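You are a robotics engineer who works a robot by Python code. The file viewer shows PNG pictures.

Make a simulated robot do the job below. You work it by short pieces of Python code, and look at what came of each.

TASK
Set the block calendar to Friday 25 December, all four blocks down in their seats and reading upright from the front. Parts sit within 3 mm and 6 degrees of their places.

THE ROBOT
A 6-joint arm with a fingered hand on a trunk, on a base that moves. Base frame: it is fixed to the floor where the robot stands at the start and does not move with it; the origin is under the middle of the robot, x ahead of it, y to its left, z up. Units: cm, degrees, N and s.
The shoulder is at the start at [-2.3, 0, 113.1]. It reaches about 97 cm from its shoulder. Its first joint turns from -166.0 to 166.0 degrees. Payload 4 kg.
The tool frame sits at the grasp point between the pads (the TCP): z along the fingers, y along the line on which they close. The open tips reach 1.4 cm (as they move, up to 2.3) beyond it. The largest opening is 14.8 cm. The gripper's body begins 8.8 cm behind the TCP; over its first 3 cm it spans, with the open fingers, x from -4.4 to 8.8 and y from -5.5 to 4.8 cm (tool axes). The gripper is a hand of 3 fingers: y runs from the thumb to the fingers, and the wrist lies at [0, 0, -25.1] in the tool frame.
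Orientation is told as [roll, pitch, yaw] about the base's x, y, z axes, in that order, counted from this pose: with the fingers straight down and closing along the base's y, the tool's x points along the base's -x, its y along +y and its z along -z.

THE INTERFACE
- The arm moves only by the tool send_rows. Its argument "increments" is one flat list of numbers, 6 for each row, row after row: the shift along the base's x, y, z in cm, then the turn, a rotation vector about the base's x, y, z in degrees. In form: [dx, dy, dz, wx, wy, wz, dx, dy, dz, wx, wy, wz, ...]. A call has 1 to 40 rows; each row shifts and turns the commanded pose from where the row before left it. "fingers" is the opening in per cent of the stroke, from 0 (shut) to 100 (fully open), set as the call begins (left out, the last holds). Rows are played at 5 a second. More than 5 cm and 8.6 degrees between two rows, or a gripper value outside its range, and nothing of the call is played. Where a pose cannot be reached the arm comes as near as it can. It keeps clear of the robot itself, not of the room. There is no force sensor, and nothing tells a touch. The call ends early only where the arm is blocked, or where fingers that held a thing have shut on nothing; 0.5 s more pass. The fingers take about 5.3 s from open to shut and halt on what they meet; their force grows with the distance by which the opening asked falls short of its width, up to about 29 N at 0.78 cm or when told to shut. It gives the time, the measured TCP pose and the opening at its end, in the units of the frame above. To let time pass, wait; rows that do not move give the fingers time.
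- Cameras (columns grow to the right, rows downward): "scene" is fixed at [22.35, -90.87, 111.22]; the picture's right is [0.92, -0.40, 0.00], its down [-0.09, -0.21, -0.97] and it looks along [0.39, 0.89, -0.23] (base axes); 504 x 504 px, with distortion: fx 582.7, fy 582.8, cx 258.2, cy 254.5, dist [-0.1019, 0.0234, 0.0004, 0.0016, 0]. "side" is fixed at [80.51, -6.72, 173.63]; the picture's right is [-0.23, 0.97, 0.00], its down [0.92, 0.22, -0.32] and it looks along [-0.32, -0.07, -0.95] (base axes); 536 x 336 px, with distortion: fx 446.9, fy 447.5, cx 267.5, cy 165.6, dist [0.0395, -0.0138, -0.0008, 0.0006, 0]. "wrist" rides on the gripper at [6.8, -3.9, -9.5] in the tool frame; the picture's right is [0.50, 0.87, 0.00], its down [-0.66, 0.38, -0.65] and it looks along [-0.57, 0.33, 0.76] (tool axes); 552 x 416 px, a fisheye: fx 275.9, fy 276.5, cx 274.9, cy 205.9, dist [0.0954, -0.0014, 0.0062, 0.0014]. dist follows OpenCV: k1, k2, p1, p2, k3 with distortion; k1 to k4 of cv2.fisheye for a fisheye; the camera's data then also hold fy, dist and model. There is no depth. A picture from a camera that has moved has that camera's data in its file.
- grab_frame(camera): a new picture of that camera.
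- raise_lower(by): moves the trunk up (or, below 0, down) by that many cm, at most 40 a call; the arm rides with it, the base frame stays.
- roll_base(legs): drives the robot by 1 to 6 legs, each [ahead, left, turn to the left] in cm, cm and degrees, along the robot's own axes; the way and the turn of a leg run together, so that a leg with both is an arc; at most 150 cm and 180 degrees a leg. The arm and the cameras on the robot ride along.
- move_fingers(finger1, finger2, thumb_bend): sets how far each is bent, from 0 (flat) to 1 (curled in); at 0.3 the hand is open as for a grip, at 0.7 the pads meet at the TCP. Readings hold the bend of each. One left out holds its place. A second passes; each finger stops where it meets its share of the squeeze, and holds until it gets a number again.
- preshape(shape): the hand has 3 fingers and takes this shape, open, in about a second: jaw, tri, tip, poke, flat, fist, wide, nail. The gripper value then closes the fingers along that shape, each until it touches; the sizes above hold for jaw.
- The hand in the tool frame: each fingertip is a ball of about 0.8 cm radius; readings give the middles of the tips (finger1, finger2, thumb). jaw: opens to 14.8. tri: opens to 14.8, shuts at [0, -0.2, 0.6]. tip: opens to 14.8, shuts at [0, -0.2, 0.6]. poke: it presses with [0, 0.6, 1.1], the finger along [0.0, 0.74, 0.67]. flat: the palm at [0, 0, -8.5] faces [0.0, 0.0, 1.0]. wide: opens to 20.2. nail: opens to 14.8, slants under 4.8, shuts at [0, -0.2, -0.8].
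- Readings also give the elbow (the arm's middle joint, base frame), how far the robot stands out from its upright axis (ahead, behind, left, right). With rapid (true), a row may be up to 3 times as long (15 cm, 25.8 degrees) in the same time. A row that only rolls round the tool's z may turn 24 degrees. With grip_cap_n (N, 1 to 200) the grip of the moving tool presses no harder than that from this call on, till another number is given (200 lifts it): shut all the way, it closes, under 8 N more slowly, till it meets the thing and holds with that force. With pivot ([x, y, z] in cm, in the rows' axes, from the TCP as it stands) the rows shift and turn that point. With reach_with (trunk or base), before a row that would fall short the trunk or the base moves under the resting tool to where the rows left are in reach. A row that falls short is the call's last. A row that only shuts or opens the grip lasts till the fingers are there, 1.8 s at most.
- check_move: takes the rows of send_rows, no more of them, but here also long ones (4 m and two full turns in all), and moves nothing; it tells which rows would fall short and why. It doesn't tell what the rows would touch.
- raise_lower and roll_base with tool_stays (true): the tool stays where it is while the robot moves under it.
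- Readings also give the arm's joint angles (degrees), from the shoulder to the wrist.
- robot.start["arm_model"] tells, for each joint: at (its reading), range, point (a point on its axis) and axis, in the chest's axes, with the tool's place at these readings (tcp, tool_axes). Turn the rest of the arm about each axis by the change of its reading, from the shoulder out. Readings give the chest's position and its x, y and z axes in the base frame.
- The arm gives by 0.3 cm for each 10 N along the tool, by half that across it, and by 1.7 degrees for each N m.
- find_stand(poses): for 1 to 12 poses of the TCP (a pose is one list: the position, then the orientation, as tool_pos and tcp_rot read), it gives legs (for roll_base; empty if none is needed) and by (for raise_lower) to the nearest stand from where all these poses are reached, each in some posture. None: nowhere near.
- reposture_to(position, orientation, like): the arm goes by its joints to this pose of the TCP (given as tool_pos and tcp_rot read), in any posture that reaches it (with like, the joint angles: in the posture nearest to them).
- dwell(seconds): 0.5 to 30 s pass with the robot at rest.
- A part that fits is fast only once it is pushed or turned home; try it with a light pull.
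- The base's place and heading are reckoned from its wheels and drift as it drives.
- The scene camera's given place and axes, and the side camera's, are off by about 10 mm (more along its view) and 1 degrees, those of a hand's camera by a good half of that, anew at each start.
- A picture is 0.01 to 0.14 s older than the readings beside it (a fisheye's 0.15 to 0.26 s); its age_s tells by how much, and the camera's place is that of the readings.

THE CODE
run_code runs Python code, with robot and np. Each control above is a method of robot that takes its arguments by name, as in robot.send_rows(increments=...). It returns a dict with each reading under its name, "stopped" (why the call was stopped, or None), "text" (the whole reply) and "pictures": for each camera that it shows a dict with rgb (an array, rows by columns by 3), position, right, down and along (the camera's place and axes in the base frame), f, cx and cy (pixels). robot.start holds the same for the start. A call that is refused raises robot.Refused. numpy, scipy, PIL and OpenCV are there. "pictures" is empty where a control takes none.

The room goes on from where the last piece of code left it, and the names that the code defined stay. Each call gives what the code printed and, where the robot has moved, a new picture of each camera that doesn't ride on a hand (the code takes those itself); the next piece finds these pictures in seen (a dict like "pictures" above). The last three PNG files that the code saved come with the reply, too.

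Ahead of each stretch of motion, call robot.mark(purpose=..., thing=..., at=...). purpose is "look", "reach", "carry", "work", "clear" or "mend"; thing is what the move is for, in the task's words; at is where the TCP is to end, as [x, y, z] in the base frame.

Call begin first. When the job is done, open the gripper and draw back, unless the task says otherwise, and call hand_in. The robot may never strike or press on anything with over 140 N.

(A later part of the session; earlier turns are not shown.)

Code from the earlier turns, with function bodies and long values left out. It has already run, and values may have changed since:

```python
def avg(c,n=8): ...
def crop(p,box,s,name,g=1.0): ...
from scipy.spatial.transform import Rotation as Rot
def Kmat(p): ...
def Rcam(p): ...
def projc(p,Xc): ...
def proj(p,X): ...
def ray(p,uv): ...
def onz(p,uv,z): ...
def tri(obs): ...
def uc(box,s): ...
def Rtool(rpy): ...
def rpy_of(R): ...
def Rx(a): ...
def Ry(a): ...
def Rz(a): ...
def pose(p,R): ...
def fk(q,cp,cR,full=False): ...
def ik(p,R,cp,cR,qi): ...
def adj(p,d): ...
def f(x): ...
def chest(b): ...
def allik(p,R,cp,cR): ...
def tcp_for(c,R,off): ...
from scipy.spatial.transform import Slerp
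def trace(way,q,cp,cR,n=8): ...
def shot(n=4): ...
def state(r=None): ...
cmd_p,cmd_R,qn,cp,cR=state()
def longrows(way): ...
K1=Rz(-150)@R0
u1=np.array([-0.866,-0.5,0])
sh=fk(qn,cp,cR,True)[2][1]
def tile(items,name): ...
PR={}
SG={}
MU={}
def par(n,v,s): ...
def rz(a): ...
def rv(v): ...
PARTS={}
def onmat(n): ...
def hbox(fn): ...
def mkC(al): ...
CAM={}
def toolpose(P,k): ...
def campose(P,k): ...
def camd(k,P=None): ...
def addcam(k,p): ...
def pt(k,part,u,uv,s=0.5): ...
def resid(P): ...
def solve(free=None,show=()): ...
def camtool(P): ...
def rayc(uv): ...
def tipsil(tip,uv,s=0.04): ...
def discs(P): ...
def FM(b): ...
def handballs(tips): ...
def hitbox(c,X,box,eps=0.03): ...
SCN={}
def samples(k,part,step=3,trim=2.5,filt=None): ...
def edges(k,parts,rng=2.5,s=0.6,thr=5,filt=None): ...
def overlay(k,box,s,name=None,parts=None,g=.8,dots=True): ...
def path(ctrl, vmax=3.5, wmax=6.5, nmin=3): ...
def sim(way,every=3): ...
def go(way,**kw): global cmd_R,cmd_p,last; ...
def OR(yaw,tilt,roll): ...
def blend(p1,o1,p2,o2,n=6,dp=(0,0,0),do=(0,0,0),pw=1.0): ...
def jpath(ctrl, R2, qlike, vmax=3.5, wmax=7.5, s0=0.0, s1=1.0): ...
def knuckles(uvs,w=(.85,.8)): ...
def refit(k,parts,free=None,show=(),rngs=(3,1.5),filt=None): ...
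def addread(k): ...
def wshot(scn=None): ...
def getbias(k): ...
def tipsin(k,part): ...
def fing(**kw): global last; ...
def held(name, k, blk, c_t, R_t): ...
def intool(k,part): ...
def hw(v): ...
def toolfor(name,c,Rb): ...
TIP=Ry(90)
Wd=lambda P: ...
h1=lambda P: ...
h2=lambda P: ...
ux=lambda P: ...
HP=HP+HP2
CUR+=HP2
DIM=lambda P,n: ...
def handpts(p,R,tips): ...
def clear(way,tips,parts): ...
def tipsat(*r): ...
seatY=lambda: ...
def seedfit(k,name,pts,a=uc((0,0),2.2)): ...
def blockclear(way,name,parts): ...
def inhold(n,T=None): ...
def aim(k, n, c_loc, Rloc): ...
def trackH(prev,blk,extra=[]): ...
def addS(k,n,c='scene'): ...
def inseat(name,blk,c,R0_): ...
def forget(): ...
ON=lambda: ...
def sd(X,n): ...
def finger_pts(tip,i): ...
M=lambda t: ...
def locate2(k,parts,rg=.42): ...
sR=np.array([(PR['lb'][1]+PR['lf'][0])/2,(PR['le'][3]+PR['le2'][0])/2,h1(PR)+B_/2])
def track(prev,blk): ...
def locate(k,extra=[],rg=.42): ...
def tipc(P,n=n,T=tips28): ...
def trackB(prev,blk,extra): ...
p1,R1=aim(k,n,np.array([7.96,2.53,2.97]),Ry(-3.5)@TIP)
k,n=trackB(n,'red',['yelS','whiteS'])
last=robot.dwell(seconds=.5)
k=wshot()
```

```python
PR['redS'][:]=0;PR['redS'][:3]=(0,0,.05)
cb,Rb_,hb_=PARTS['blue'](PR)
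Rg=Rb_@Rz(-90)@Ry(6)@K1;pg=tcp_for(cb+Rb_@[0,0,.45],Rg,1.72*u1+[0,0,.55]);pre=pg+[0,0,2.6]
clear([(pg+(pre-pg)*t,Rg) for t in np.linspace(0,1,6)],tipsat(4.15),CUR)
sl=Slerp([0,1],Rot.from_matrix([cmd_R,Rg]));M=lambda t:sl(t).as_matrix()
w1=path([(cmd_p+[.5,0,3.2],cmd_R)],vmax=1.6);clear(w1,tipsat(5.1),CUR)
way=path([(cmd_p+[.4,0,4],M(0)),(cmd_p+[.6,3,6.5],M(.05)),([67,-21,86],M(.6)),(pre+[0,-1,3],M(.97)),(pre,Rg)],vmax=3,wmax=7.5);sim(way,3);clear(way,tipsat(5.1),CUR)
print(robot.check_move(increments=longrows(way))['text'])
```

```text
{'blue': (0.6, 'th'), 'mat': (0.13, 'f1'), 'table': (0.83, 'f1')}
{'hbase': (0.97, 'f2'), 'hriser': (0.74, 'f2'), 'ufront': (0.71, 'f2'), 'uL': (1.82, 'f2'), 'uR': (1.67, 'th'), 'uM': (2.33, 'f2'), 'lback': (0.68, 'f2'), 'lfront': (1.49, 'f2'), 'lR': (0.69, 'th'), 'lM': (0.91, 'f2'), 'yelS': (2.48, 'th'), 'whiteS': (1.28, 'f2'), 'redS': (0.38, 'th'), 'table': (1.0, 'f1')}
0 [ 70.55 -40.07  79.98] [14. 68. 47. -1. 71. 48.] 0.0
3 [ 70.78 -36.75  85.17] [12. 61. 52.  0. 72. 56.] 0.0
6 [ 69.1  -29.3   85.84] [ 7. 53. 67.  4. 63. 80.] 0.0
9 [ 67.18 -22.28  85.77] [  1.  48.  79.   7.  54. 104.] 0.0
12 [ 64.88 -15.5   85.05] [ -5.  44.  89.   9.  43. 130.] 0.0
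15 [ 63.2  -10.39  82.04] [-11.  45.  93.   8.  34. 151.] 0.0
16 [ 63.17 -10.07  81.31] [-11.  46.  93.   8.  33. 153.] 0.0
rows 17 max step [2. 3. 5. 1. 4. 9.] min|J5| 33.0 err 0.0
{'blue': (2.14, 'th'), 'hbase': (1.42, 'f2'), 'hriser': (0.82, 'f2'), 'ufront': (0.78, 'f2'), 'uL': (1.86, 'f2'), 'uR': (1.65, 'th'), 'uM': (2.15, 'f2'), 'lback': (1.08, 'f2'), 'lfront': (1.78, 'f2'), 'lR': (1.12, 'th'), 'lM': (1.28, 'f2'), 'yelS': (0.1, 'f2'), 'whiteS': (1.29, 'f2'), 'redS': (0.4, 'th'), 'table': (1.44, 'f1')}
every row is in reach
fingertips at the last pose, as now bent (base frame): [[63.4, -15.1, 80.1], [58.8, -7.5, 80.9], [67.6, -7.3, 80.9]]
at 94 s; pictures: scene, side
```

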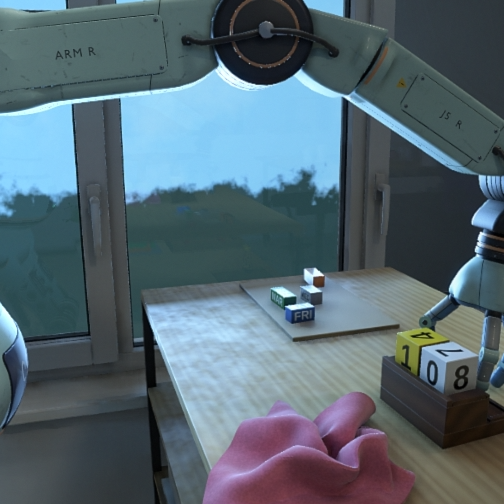

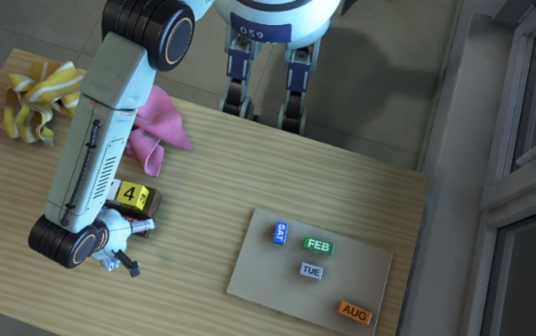

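```python
Rg=Rb_@Rz(-90)@Ry(4)@K1;pg=tcp_for(cb+Rb_@[0,0,.45],Rg,1.72*u1+[0,0,.55]);pre=pg+[0,0,2.8]
sl=Slerp([0,1],Rot.from_matrix([cmd_R,Rg]));M=lambda t:sl(t).as_matrix()
way=path([(cmd_p+[.5,0,4.5],M(0)),(cmd_p+[1,2.5,8],M(0)),([69,-26,87.5],M(.35)),(pre+[0,-1.5,4],M(.97)),(pre,Rg)],vmax=3,wmax=7.5);sim(way,0);clear(way,tipsat(5.1),CUR)
chk=robot.check_move(increments=longrows(way))['text'];assert chk.startswith('every'),chk
assert min((sd(B[:,:3],'yelS')-B[:,3]).min() for B in [handpts(p,R,tipsat(5.1)) for p,R in way])>1.2
robot.mark(purpose='reach',thing='Friday weekday block',at=[float(v) for v in pg])
go(way);forget()
k=wshot();locate2(k,ON());solve(['n'+k,'blue'],show=['blue']);bias=getbias(k);tipsin(k,'blue');overlay(k,(0,0,552,416),2.2,'a.png',dots=False)
addcam('D33',avg('side'));SCN['D33']=list(CUR);addcam('S33',avg('scene'));SCN['S33']=list(CUR)
overlay('D33',(85,170,170,250),11,'b.png',g=.6,parts=['redS','hbase','yelS','whiteS'])
```

```text
rows 18 max step [ 2.  3.  5.  1.  3. 10.] min|J5| 34.0 err 0.0
{'blue': (2.25, 'th'), 'hbase': (1.43, 'f2'), 'hriser': (0.83, 'f2'), 'ufront': (0.8, 'f2'), 'uL': (1.87, 'f2'), 'uR': (1.66, 'th'), 'uM': (2.24, 'f2'), 'lback': (1.1, 'f2'), 'lfront': (1.77, 'f2'), 'lR': (1.13, 'th'), 'lM': (1.29, 'f2'), 'yelS': (1.8, 'f2'), 'whiteS': (1.31, 'f2'), 'redS': (0.39, 'th'), 'table': (1.45, 'f1')}
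t: 98.1
tool_pos: [63.19, -10.03, 81.5]
tcp_rot: [-2.1, -3.4, 121.8]
finger_gap: 8.53
shape: jaw
bend: [0.47, 0.47, 0.47]
fingertips: [[4.42, 2.44, 0.58], [-4.36, 2.41, 0.6], [0.01, -4.97, 0.63]]
joint angles: [-12.3, 45.7, 0.0, 92.4, 4.1, 34.1, 156.7]
elbow: [40.94, -17.16, 132.62]
joints allow a turn about the tool's z of: [10.0, -330.0]
trunk travel left (down, up): [-28.0, 3.7]
robot x, y, heading: [11.74, -23.24, -0.3]
stands out: [61.2, 27.4, 35.9, 26.0]
chest position: [6.58, -23.11, 113.44]
chest axes: [[0.9919, -0.0071, -0.1264], [0.0072, 1.0, -0.0001], [0.1264, -0.0009, 0.992]]
off [ 0.02  0.03 -0.07] [-0.   -0.12  0.26]
W33
rms 1.0 210
rms 0.9 208
nW33 [ 0.13 -0.29  0.18  0.2  -0.09  0.05] +- [0.01 0.01 0.02 0.07 0.08 0.05]
rms 0.85 211
blue [63.15 -8.25  1.43] +- [0.01 0.01 0.23]
bias [ 0.14 -0.16  0.05] [ 0.16 -0.01  0.39]
tips in blue [[ 0.25 -6.96  2.79]
 [-4.17  0.61  3.32]
 [ 4.4   0.58  3.28]] half [2.17 1.16 1.16]
at 98 s; pictures: scene, side, a.png, b.png
```

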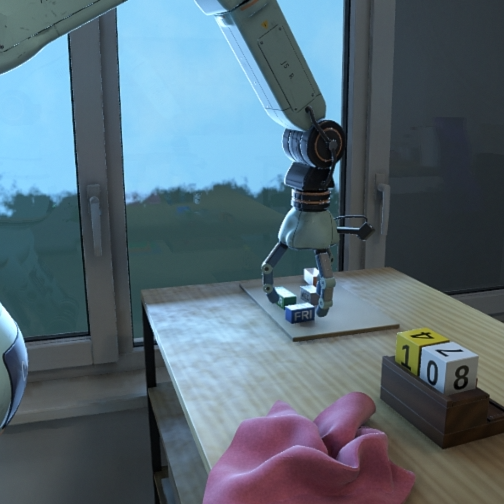

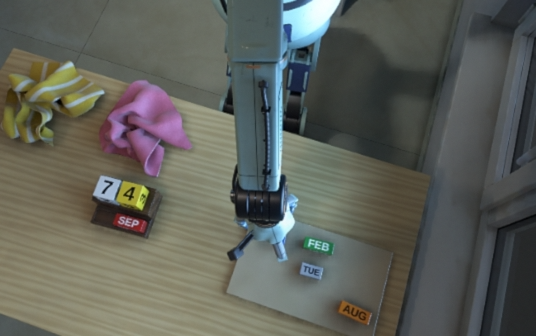

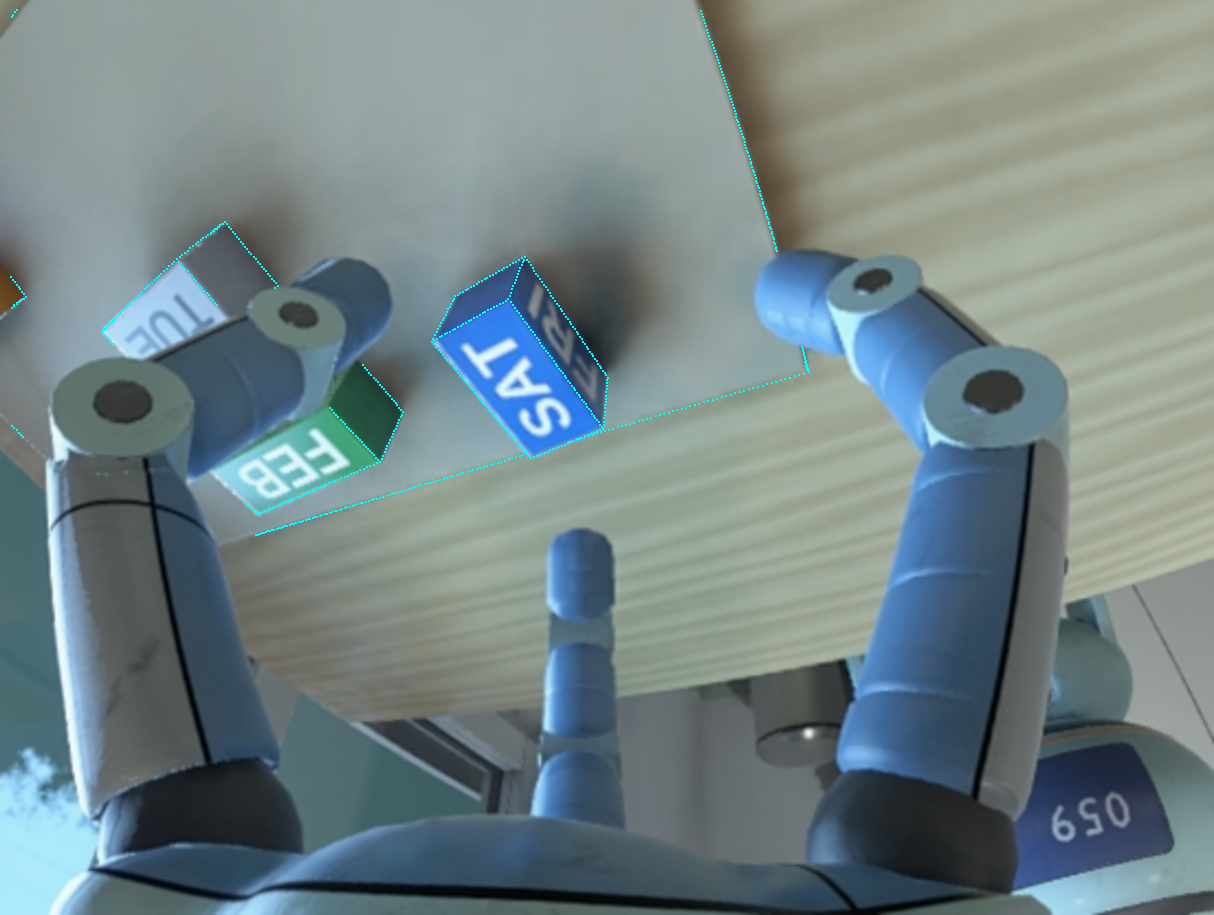

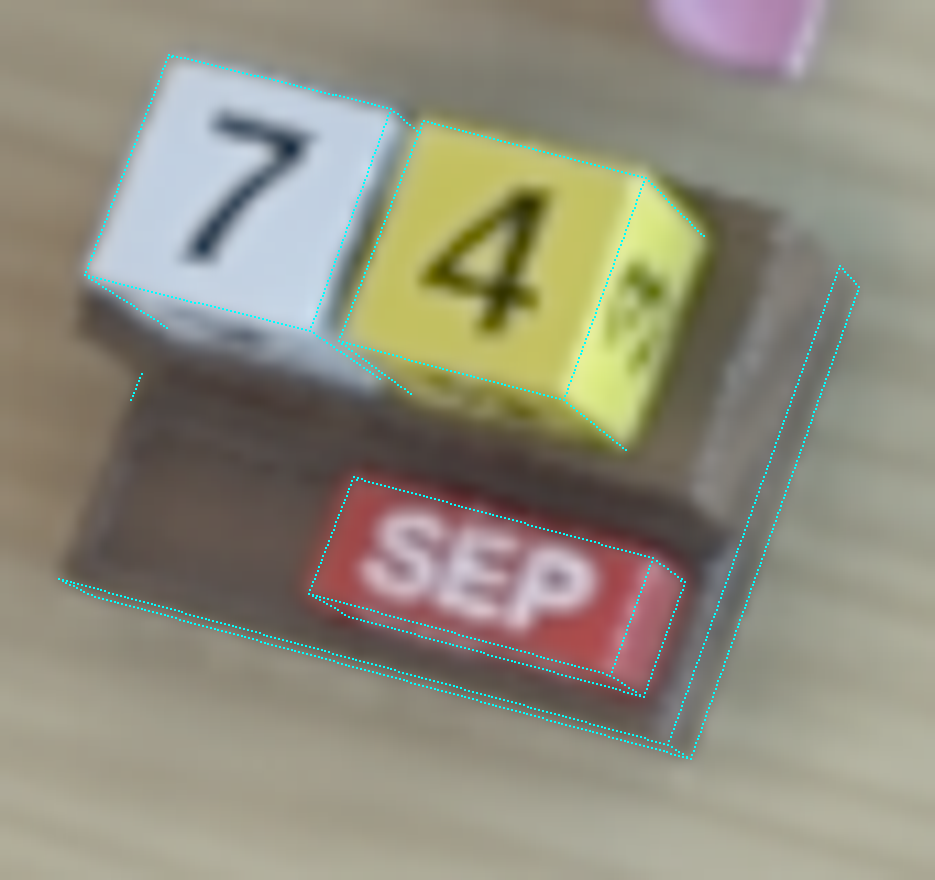

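```python
cb,Rb_,hb_=PARTS['blue'](PR)
go(path([(cmd_p+Rb_@[-.11,.1,-2.8],cmd_R)],vmax=1.1),fingers=46);forget()
k=wshot();locate2(k,ON());tipsin(k,'blue');kB=k
t,R=toolpose(PR,k);tl=(np.array(last['fingertips'])@R.T+t-cb)@Rb_
assert np.abs(tl[1:,1:]-[.3,.5]).max()<.25
go([(cmd_p,cmd_R)],fingers=0)
k=wshot();locate2(k,[n_ for n_ in ON() if n_!='blue']);n='blue'+k[1:]
held(n,k,'blue',*intool(kB,'blue'));refit(k,[n],free=[n],show=[n],rngs=(7,5,3,1.5));tipsin(k,n);overlay(k,(0,0,552,416),2.2,'a.png',dots=False)
print(np.linalg.norm(np.diff(np.array(last['fingertips'])[1:],axis=0)))
```

```text
t: 99.5
tool_pos: [63.04, -9.9, 78.93]
tcp_rot: [-2.0, -3.4, 121.8]
finger_gap: 6.8
shape: jaw
bend: [0.52, 0.52, 0.51]
fingertips: [[3.62, 2.13, 0.62], [-3.52, 2.09, 0.61], [0.02, -4.16, 0.64]]
joint angles: [-12.4, 48.8, 0.0, 91.7, 4.5, 31.7, 156.3]
elbow: [41.93, -17.0, 131.36]
joints allow a turn about the tool's z of: [10.0, -330.0]
trunk travel left (down, up): [-28.0, 3.7]
robot x, y, heading: [11.74, -23.24, -0.3]
stands out: [61.0, 27.4, 35.9, 26.0]
chest position: [6.58, -23.12, 113.44]
chest axes: [[0.992, -0.0071, -0.1264], [0.0072, 1.0, 0.0], [0.1264, -0.0009, 0.992]]
off [-0.02  0.06  0.16] [-0.06 -0.03  0.27]
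W34
rms 0.9 211
rms 0.84 208
nW34 [ 0.03 -0.03  0.03 -0.03 -0.14 -0.06] +- [0.01 0.01 0.01 0.07 0.07 0.05]
tips in blue [[-0.1  -5.8  -0.05]
 [-3.66  0.37  0.39]
 [ 3.52  0.46  0.37]] half [2.17 1.16 1.16]
t: 103.0
tool_pos: [63.05, -9.91, 78.96]
tcp_rot: [-2.1, -3.4, 121.9]
finger_gap: 3.68
shape: jaw
bend: [0.74, 0.58, 0.56]
fingertips: [[0.08, 0.03, 0.14], [-2.53, 1.66, 0.47], [-0.02, -3.19, 0.46]]
joint angles: [-12.4, 48.8, 0.0, 91.8, 4.5, 31.6, 156.3]
elbow: [42.07, -16.69, 131.24]
joints allow a turn about the tool's z of: [10.0, -330.0]
trunk travel left (down, up): [-28.0, 3.7]
robot x, y, heading: [11.74, -23.24, -0.3]
stands out: [61.0, 27.4, 35.9, 26.0]
chest position: [6.58, -23.12, 113.44]
chest axes: [[0.992, -0.0071, -0.1264], [0.0072, 1.0, 0.0], [0.1264, -0.0009, 0.992]]
off [-0.01  0.05  0.19] [-0.   -0.12  0.36]
W35
rms 0.84 298
rms 0.83 298
nW35 [ 0.09 -0.08 -0.05  0.05 -0.17  0.03] +- [0.01 0.02 0.02 0.09 0.08 0.08]
rms 1.06 351
rms 0.94 353
rms 0.88 350
rms 0.83 345
blue35 [ 0.23 -0.06 -0.05 -1.31  9.46 -0.23] +- [0.05 0.02 0.05 0.43 0.5  0.34]
tips in blue35 [[-0.2  -1.65  0.44]
 [-2.93 -0.2   0.61]
 [ 2.52  0.1   0.33]] half [2.17 1.16 1.16]
5.461016388915162
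at 103 s; pictures: scene, side, a.png
```

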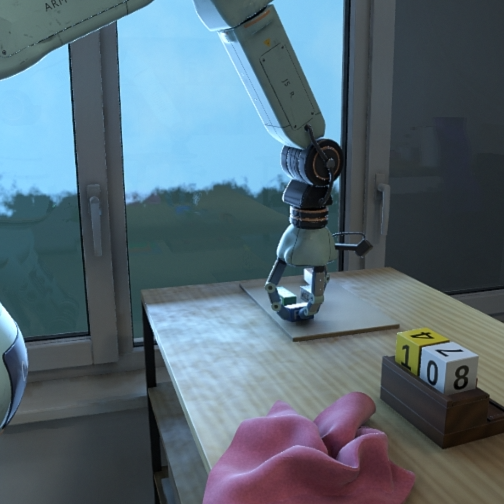

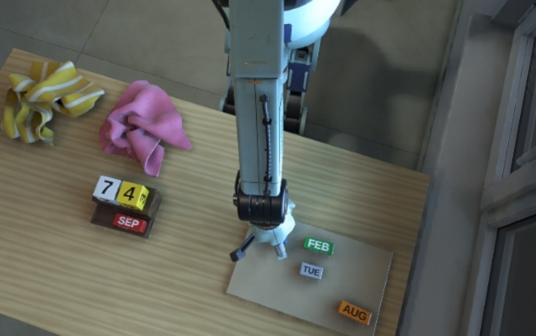

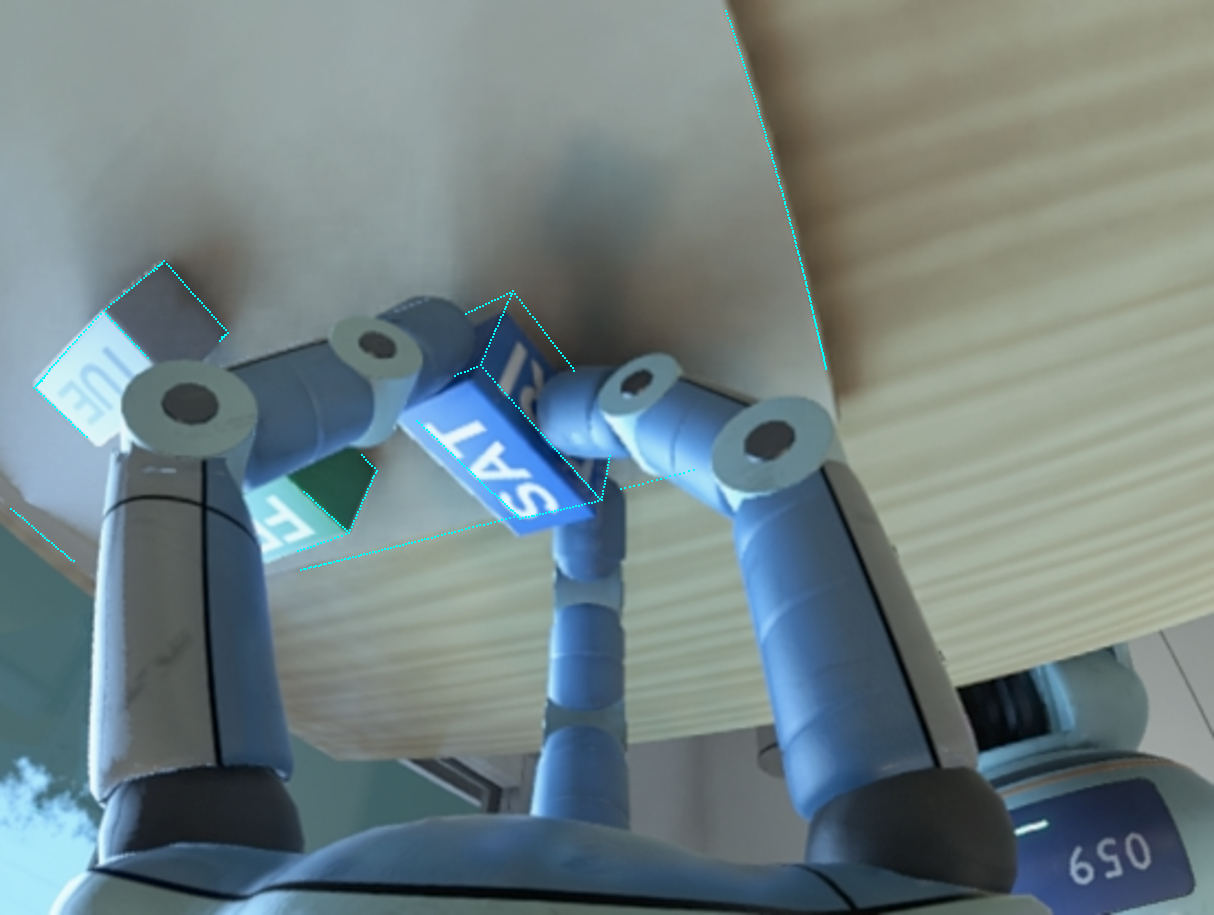

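```python
seedfit(k,n,[((1,-1,-1),(508,308)),((1,-1,1),(469,378)),((-1,-1,1),(595,518)),((-1,1,1),(520,537)),((1,1,1),(397,420))])
overlay(k,(160,120,310,260),7,'a.png',g=.6)
```

```text
rms 0.81 308
rms 0.78 372
rms 0.77 372
rms 0.77 372
blue35 [-0.16  0.02 -0.22 -3.57  7.44 -2.07] +- [0.03 0.01 0.03 0.31 0.3  0.24]
tips in blue35 [[-0.03 -1.9   0.22]
 [-2.71 -0.34  0.25]
 [ 2.75 -0.25  0.22]] half [2.17 1.16 1.16]
[63.11 -8.19 78.07] [-8.13 -0.74  3.57]
at 103 s; pictures: a.png
```

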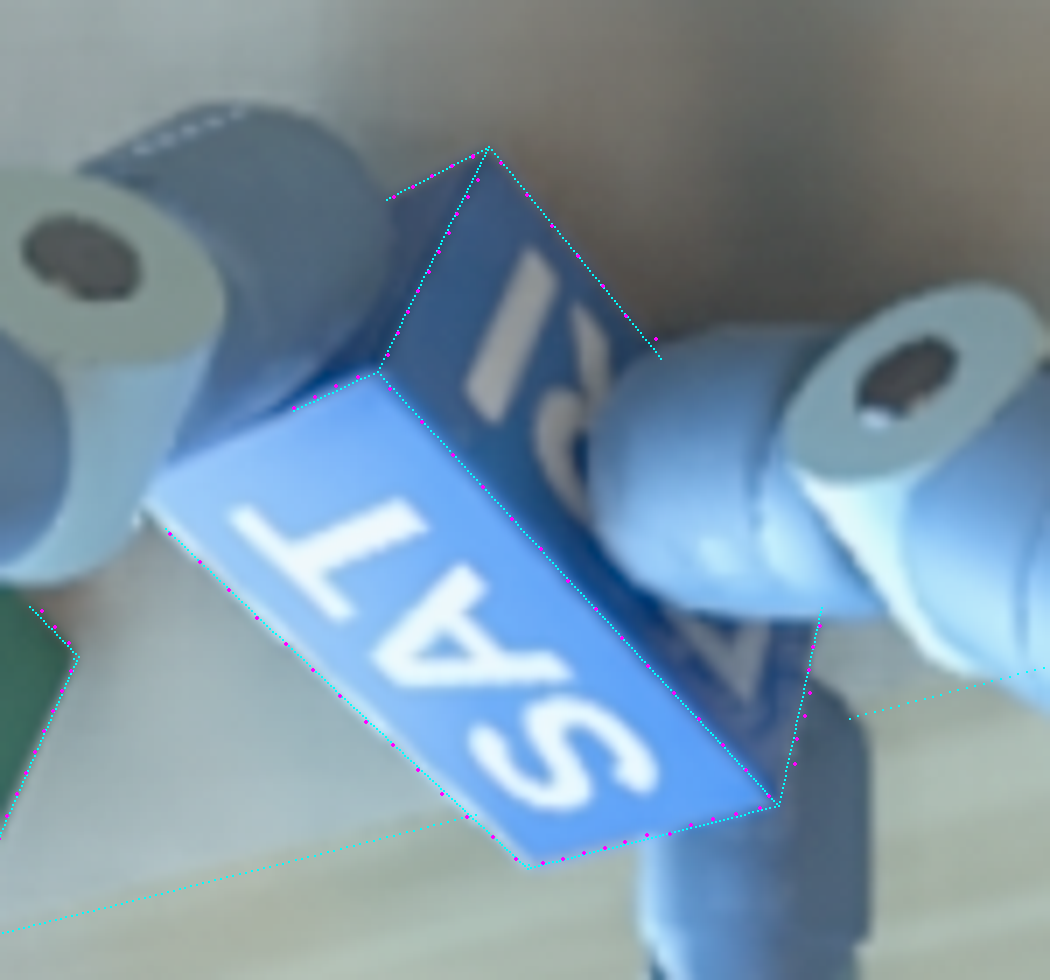

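```python
CUR.remove('blue');sBl=np.array([sR[0],(-PR['le'][0]+PR['le'][2])/2,sR[2]]);print(sBl)
TB=Rx(-5)@Ry(-3)@Rz(90)
pf,Rf=toolfor(n,hw([7.97,-5.2,3.2]),rz(PR['hold'][2])@TB);print(np.linalg.norm(pf-25.1*Rf[:,2]-sh));clear([(pf,Rf)],last['fingertips'],CUR);clear([(pf,Rf)],tipsat(3.8),CUR)
ph,Rh=toolfor(n,hw([8.4,-5.3,4.6]),rz(PR['hold'][2])@TB)
sl=Slerp([0,1],Rot.from_matrix([cmd_R,Rh]));M=lambda t:sl(t).as_matrix()
way=path([(cmd_p+[0,0,4],M(0)),([69,-24,86],M(.55)),([72,-40,87],M(.97)),(ph+[.6,0,4.5],Rh),(ph,Rh)],vmax=2.4,wmax=6.5);sim(way,0);clear(way,last['fingertips'],CUR);blockclear(way,n,CUR)
chk=robot.check_move(increments=longrows(way))['text'];print(chk)
```

```text
[ 7.99 -3.44  2.85]
68.74086845181614
{'hbase': (0.69, 'th'), 'hriser': (1.43, 'th'), 'ufront': (1.39, 'th'), 'uM': (1.85, 'th'), 'lback': (0.98, 'th'), 'lfront': (0.69, 'f1'), 'lL': (0.86, 'f1'), 'lM': (0.91, 'th'), 'yelS': (1.48, 'th'), 'whiteS': (1.63, 'th'), 'redS': (0.33, 'th'), 'table': (2.38, 'th')}
{'hbase': (0.55, 'th'), 'hriser': (1.23, 'th'), 'ufront': (1.19, 'th'), 'uM': (1.65, 'th'), 'lback': (0.66, 'th'), 'lfront': (0.87, 'th'), 'lL': (1.91, 'f2'), 'lM': (0.44, 'th'), 'yelS': (1.37, 'th'), 'whiteS': (1.59, 'th'), 'redS': (-0.08, 'th'), 'table': (1.67, 'f1')}
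rows 22 max step [2. 2. 3. 1. 4. 8.] min|J5| 32.0 err 0.0
{'mat': (1.52, 'f2'), 'hbase': (2.09, 'th'), 'hriser': (2.05, 'th'), 'ufront': (2.02, 'th'), 'lback': (2.27, 'th'), 'lfront': (1.84, 'th'), 'lL': (2.27, 'f1'), 'lM': (2.09, 'th'), 'yelS': (1.91, 'th'), 'whiteS': (2.01, 'th'), 'redS': (1.15, 'th'), 'table': (2.22, 'f2')}
block {'mat': 0.74, 'hbase': 1.51, 'hriser': 1.51, 'ufront': 1.5, 'uL': 1.97, 'lback': 1.16, 'lfront': 1.28, 'lL': 1.38, 'lM': 2.39, 'yelS': 2.19, 'whiteS': 2.03, 'redS': 2.61}
every row is in reach
fingertips at the last pose, as now bent (base frame): [[70.5, -47.6, 80.8], [68.9, -50.3, 81.0], [68.9, -44.8, 80.5]]
at 103 s; pictures: scene, side
```

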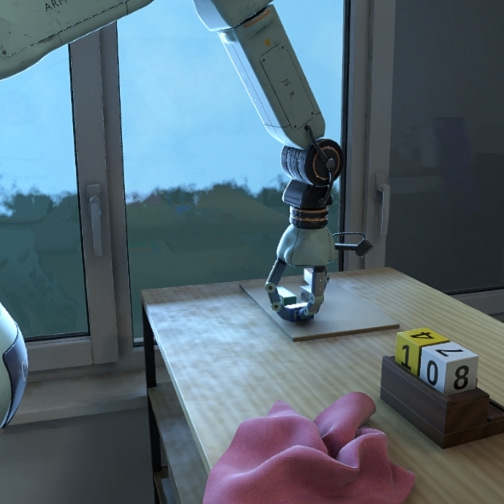

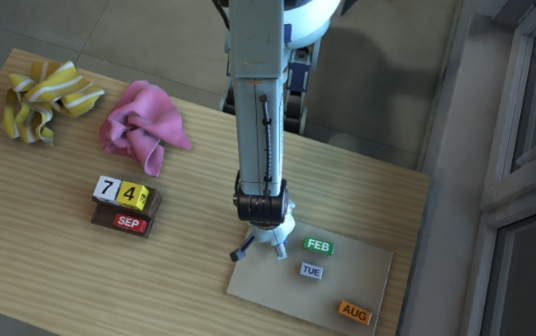

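```python
robot.mark(purpose='carry',thing='Friday weekday block',at=[float(v) for v in pf])
go(way);forget()
SG['redS'][:]=(.1,.15,.2,.3,.3,1.2)
k,n=trackB(n,'blue',['yelS','whiteS','redS']);inhold('redS');inhold('yelS');inhold('whiteS')
overlay(k,(0,0,552,416),2.2,'a.png',dots=False,g=.6)
ks='S'+k[1:];addcam(ks,avg('scene'));SCN[ks]=CUR+[n];overlay(ks,(430,340,504,445),9,'b.png',g=.55,dots=False)
kd='D'+k[1:];addcam(kd,avg('side'));SCN[kd]=CUR+[n];overlay(kd,(65,170,165,250),10,'c.png',g=.6,parts=[n,'hbase','redS','whiteS'])
```

```text
t: 107.8
tool_pos: [70.52, -47.58, 80.96]
tcp_rot: [0.7, -10.8, -154.3]
finger_gap: 3.67
shape: jaw
bend: [0.73, 0.58, 0.56]
fingertips: [[0.09, 0.05, 0.31], [-2.65, 1.46, 0.46], [-0.02, -3.19, 0.46]]
joint angles: [18.3, 67.1, 0.0, 46.5, -6.1, 67.0, 48.4]
elbow: [44.7, -34.61, 119.66]
joints allow a turn about the tool's z of: [120.0, -220.0]
trunk travel left (down, up): [-28.0, 3.7]
robot x, y, heading: [11.74, -23.24, -0.3]
stands out: [68.3, 27.4, 35.8, 29.9]
chest position: [6.58, -23.12, 113.44]
chest axes: [[0.992, -0.0071, -0.1264], [0.0072, 1.0, 0.0], [0.1264, -0.0009, 0.992]]
off [ 0.17  0.1  -0.14] [-0.17  0.    0.07]
W36
rms 0.97 87
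rms 0.88 85
rms 0.68 82
[-0.03 -0.1   0.03  0.92 -3.23  2.68]
rms 0.64 374
rms 0.63 384
nW36 [ 0.07  0.19  0.34  0.1  -0.03 -0.04]
tips in blue36 [[-0.04 -1.96  0.17]
 [-2.66 -0.33  0.26]
 [ 2.68 -0.2   0.31]] half [2.17 1.16 1.16]
blue36 in holder [ 8.38 -5.01  4.58] [-6.31  0.12 -2.54]
bias [ 0.07  0.21 -0.  ] [-0.09  0.11  0.  ]
redS in holder [7.97 2.46 3.  ] [0.06 0.45 0.1 ]
yelS in holder [3.02 2.49 7.21] [-0.01  0.28  0.62]
whiteS in holder [ 2.95 -2.46  7.19] [0.01 0.12 1.51]
at 108 s; pictures: scene, side, a.png, b.png, c.png
```

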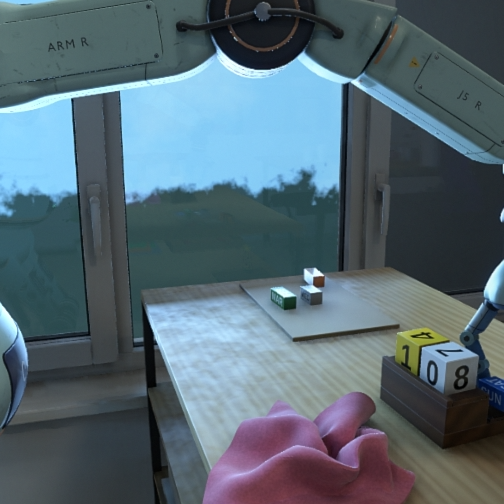

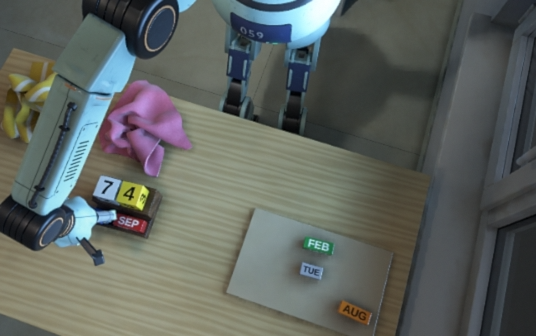

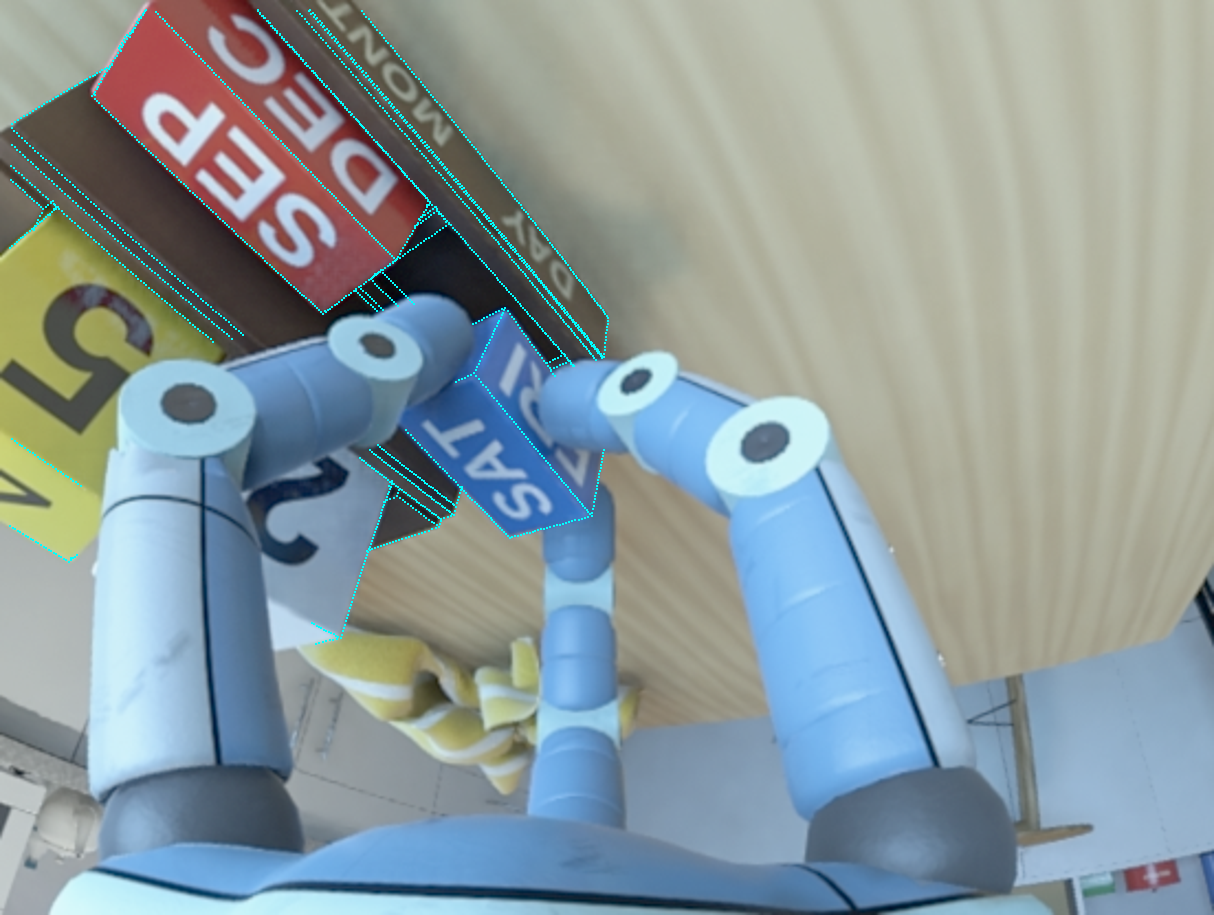

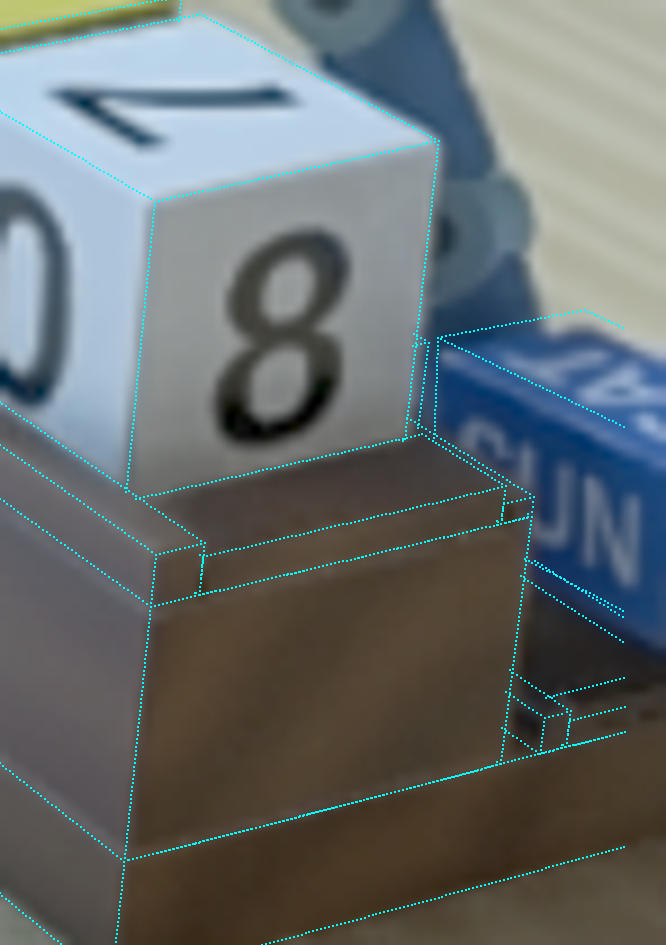

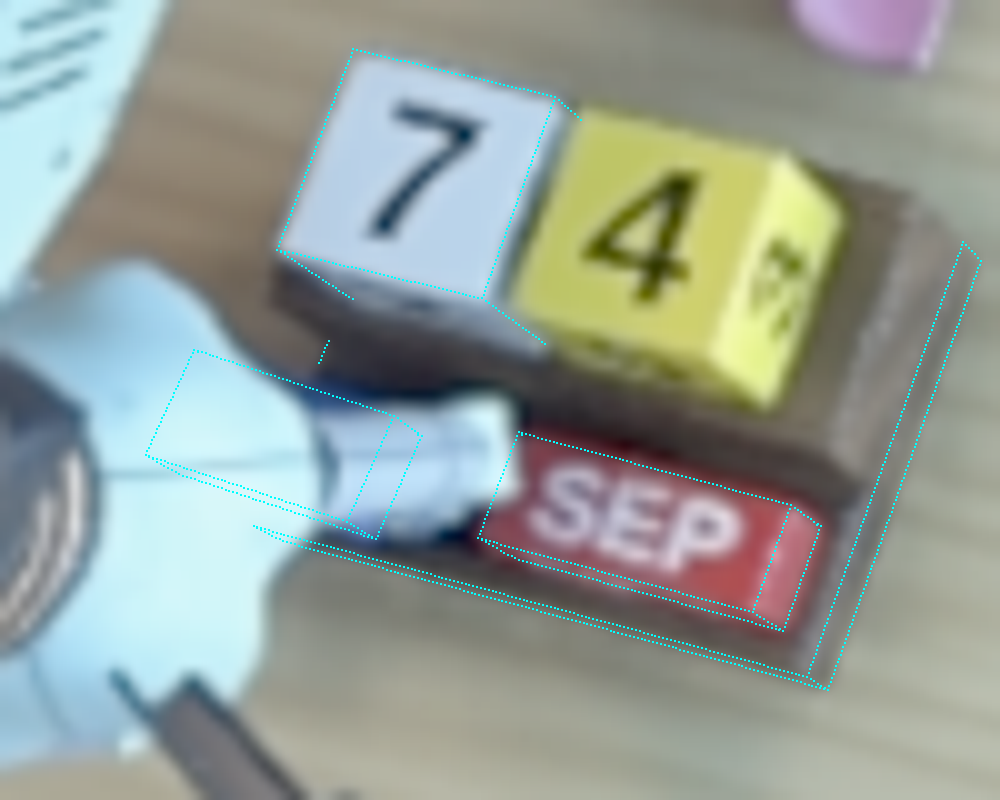

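```python
edges(ks,HP,rng=1,thr=3,s=1.2);edges(ks,['yelS','whiteS'],rng=1.5)
for n_ in['b','Lw','Lm']: MU[n_]=PR[n_].copy();SG[n_][:]=.06
for g in(2.5,1.5):
    edges(ks,[n],rng=g,thr=3,s=.35,filt=lambda p,u:u in[(0,1,1),(0,1,-1),(1,1,0),(1,0,1)]);edges(k,[n,'redS'],rng=1.5,thr=3)
    solve(['n'+k,n,'b','Lw','Lm','redS','yelS','whiteS'],show=['b','Lw','Lm'])
inhold(n);inhold('redS');tipsin(k,n)
overlay(ks,(430,340,504,445),9,'b.png',g=.55);crop(CAM[k],(150,50,300,260),5,'a.png',.4)
```

```text
rms 0.61 747
b [2.36] +- [0.01]
Lw [4.36] +- [0.02]
Lm [6.13] +- [0.03]
rms 0.59 742
b [2.36] +- [0.01]
Lw [4.38] +- [0.02]
Lm [6.12] +- [0.03]
blue36 in holder [ 8.25 -5.14  4.42] [-6.76 -0.18 -2.2 ]
redS in holder [7.9  2.46 2.91] [0.08 0.45 0.08]
tips in blue36 [[ 0.05 -2.09  0.33]
 [-2.55 -0.44  0.41]
 [ 2.79 -0.34  0.5 ]] half [2.19 1.18 1.18]
at 108 s; pictures: b.png, a.png
```

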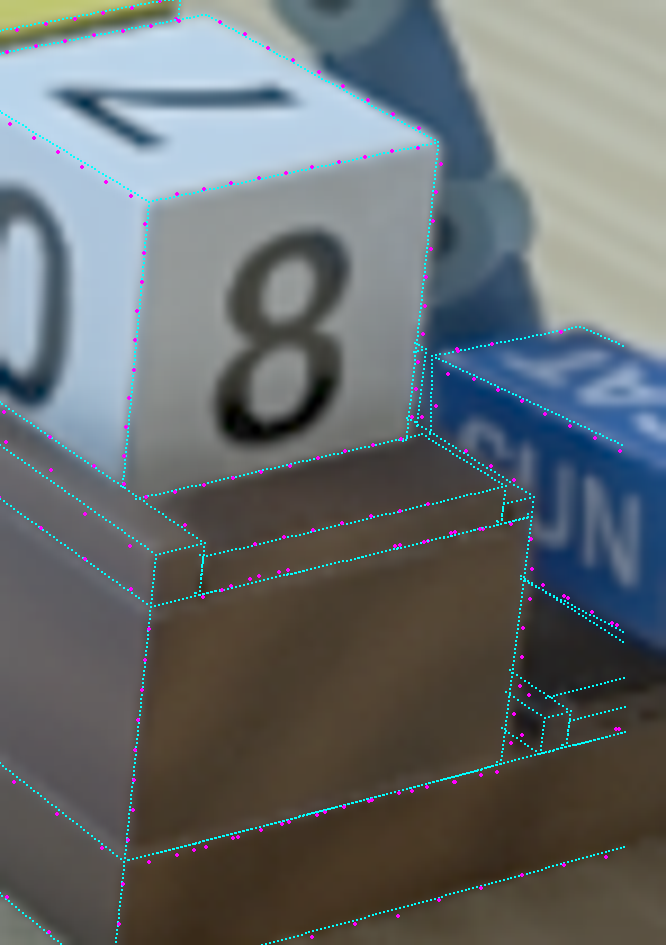

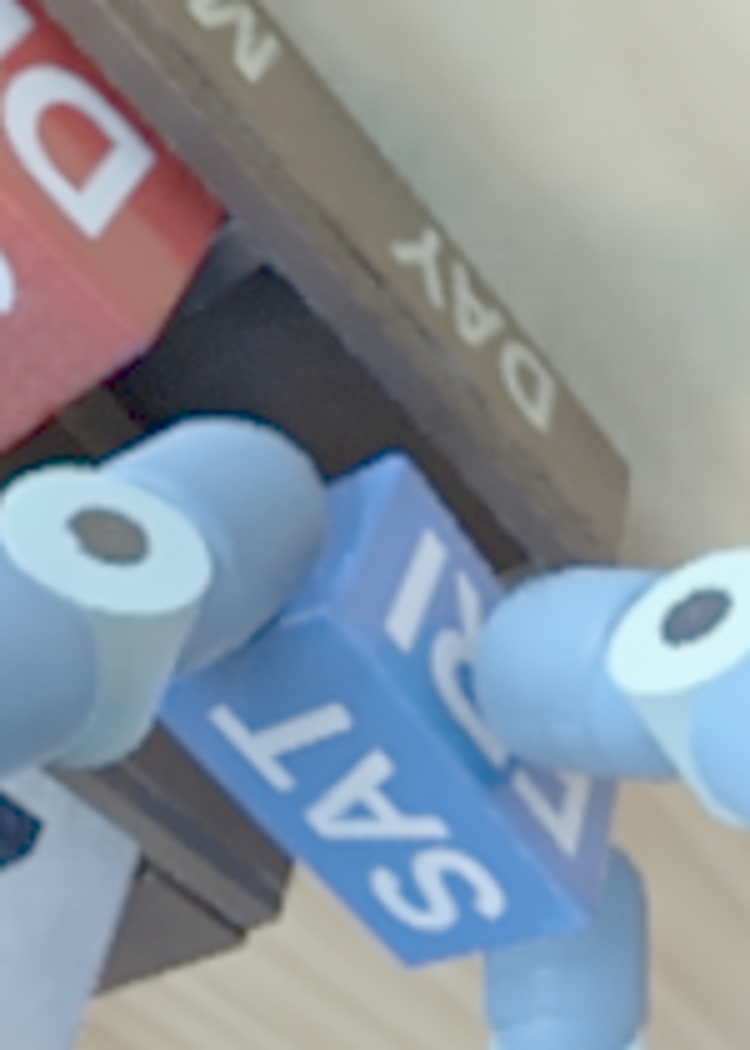

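```python
def nudge(d,rot=(0,0,0),about=None):
    Hr=rz(PR['hold'][2]);Q=Hr@rv(rot)@Hr.T;t=toolpose(PR,k)[0];c=hw(about) if about is not None else t
    return cmd_p+(c+Q@(t-c)-t)+Hr@np.array(d,float),Q@cmd_R
p1,R1=nudge([-.4,-.22,-.8],(0,0,1.3),[8.4,-2.9,4.3])
go(path([(p1+[0,0,.35],R1),(p1,R1)],vmax=.45,wmax=2));forget()
def trackBlue(prev):
    k,n=trackB(prev,'blue',['yelS','whiteS','redS'])
    ks='S'+k[1:];addcam(ks,avg('scene'));SCN[ks]=CUR+[n];edges(ks,['yelS','whiteS'],rng=1.5)
    for g in(2.5,1.5):
        edges(ks,[n],rng=g,thr=3,s=.35,filt=lambda p,u:u in[(0,1,1),(1,1,0),(1,0,1),(0,-1,1)]);edges(k,[n,'redS'],rng=1.5,thr=3);solve(['n'+k,n,'redS','yelS','whiteS'])
    inhold(n);inhold('redS');tipsin(k,n);t,R=toolpose(PR,k);print('tips in holder',(np.array(last['fingertips'])@R.T+t-hw([0,0,0]))@rz(PR['hold'][2]));return k,n,ks
k,n,ks=trackBlue(n)
overlay(ks,(430,340,504,445),9,'b.png',g=.55);crop(CAM[k],(150,50,300,260),5,'a.png',.4);overlay(k,(100,30,310,290),4,'c.png',g=.5,dots=False)
```

```text
t: 109.1
tool_pos: [70.05, -47.69, 80.2]
tcp_rot: [0.7, -10.8, -152.9]
finger_gap: 3.67
shape: jaw
bend: [0.73, 0.58, 0.56]
fingertips: [[0.09, 0.05, 0.31], [-2.65, 1.46, 0.46], [-0.02, -3.19, 0.46]]
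joint angles: [18.4, 66.8, 0.0, 48.3, -6.4, 65.2, 47.2]
elbow: [44.72, -34.8, 119.81]
joints allow a turn about the tool's z of: [120.0, -220.0]
trunk travel left (down, up): [-28.0, 3.7]
robot x, y, heading: [11.74, -23.24, -0.3]
stands out: [67.8, 27.4, 35.8, 30.1]
chest position: [6.58, -23.12, 113.44]
chest axes: [[0.9919, -0.0071, -0.1265], [0.0072, 1.0, 0.0], [0.1264, -0.0009, 0.992]]
off [ 0.05  0.15 -0.1 ] [-0.17 -0.    0.17]
W37
rms 0.82 79
rms 0.82 82
rms 0.64 79
[ 0.04 -0.02 -0.06  0.66 -0.11 -0.01]
rms 0.64 353
rms 0.63 351
nW37 [ 0.01  0.28  0.29  0.08 -0.02 -0.03]
tips in blue37 [[ 0.02 -2.05  0.29]
 [-2.59 -0.4   0.38]
 [ 2.75 -0.3   0.42]] half [2.19 1.18 1.18]
blue37 in holder [ 7.84 -5.35  3.8 ] [-6.26  0.2  -1.03]
bias [-0.03  0.17  0.12] [-0.05  0.07 -0.02]
rms 0.66 490
rms 0.63 485
blue37 in holder [ 7.77 -5.42  3.71] [-6.53 -0.09 -0.83]
redS in holder [7.91 2.44 2.92] [ 0.13  0.19 -0.11]
tips in blue37 [[ 0.06 -2.11  0.36]
 [-2.54 -0.46  0.44]
 [ 2.8  -0.37  0.51]] half [2.19 1.18 1.18]
tips in holder [[ 9.88 -5.35  4.06]
 [ 8.19 -7.9   4.44]
 [ 8.18 -2.59  3.91]]
at 109 s; pictures: scene, side, b.png, a.png, c.png
```

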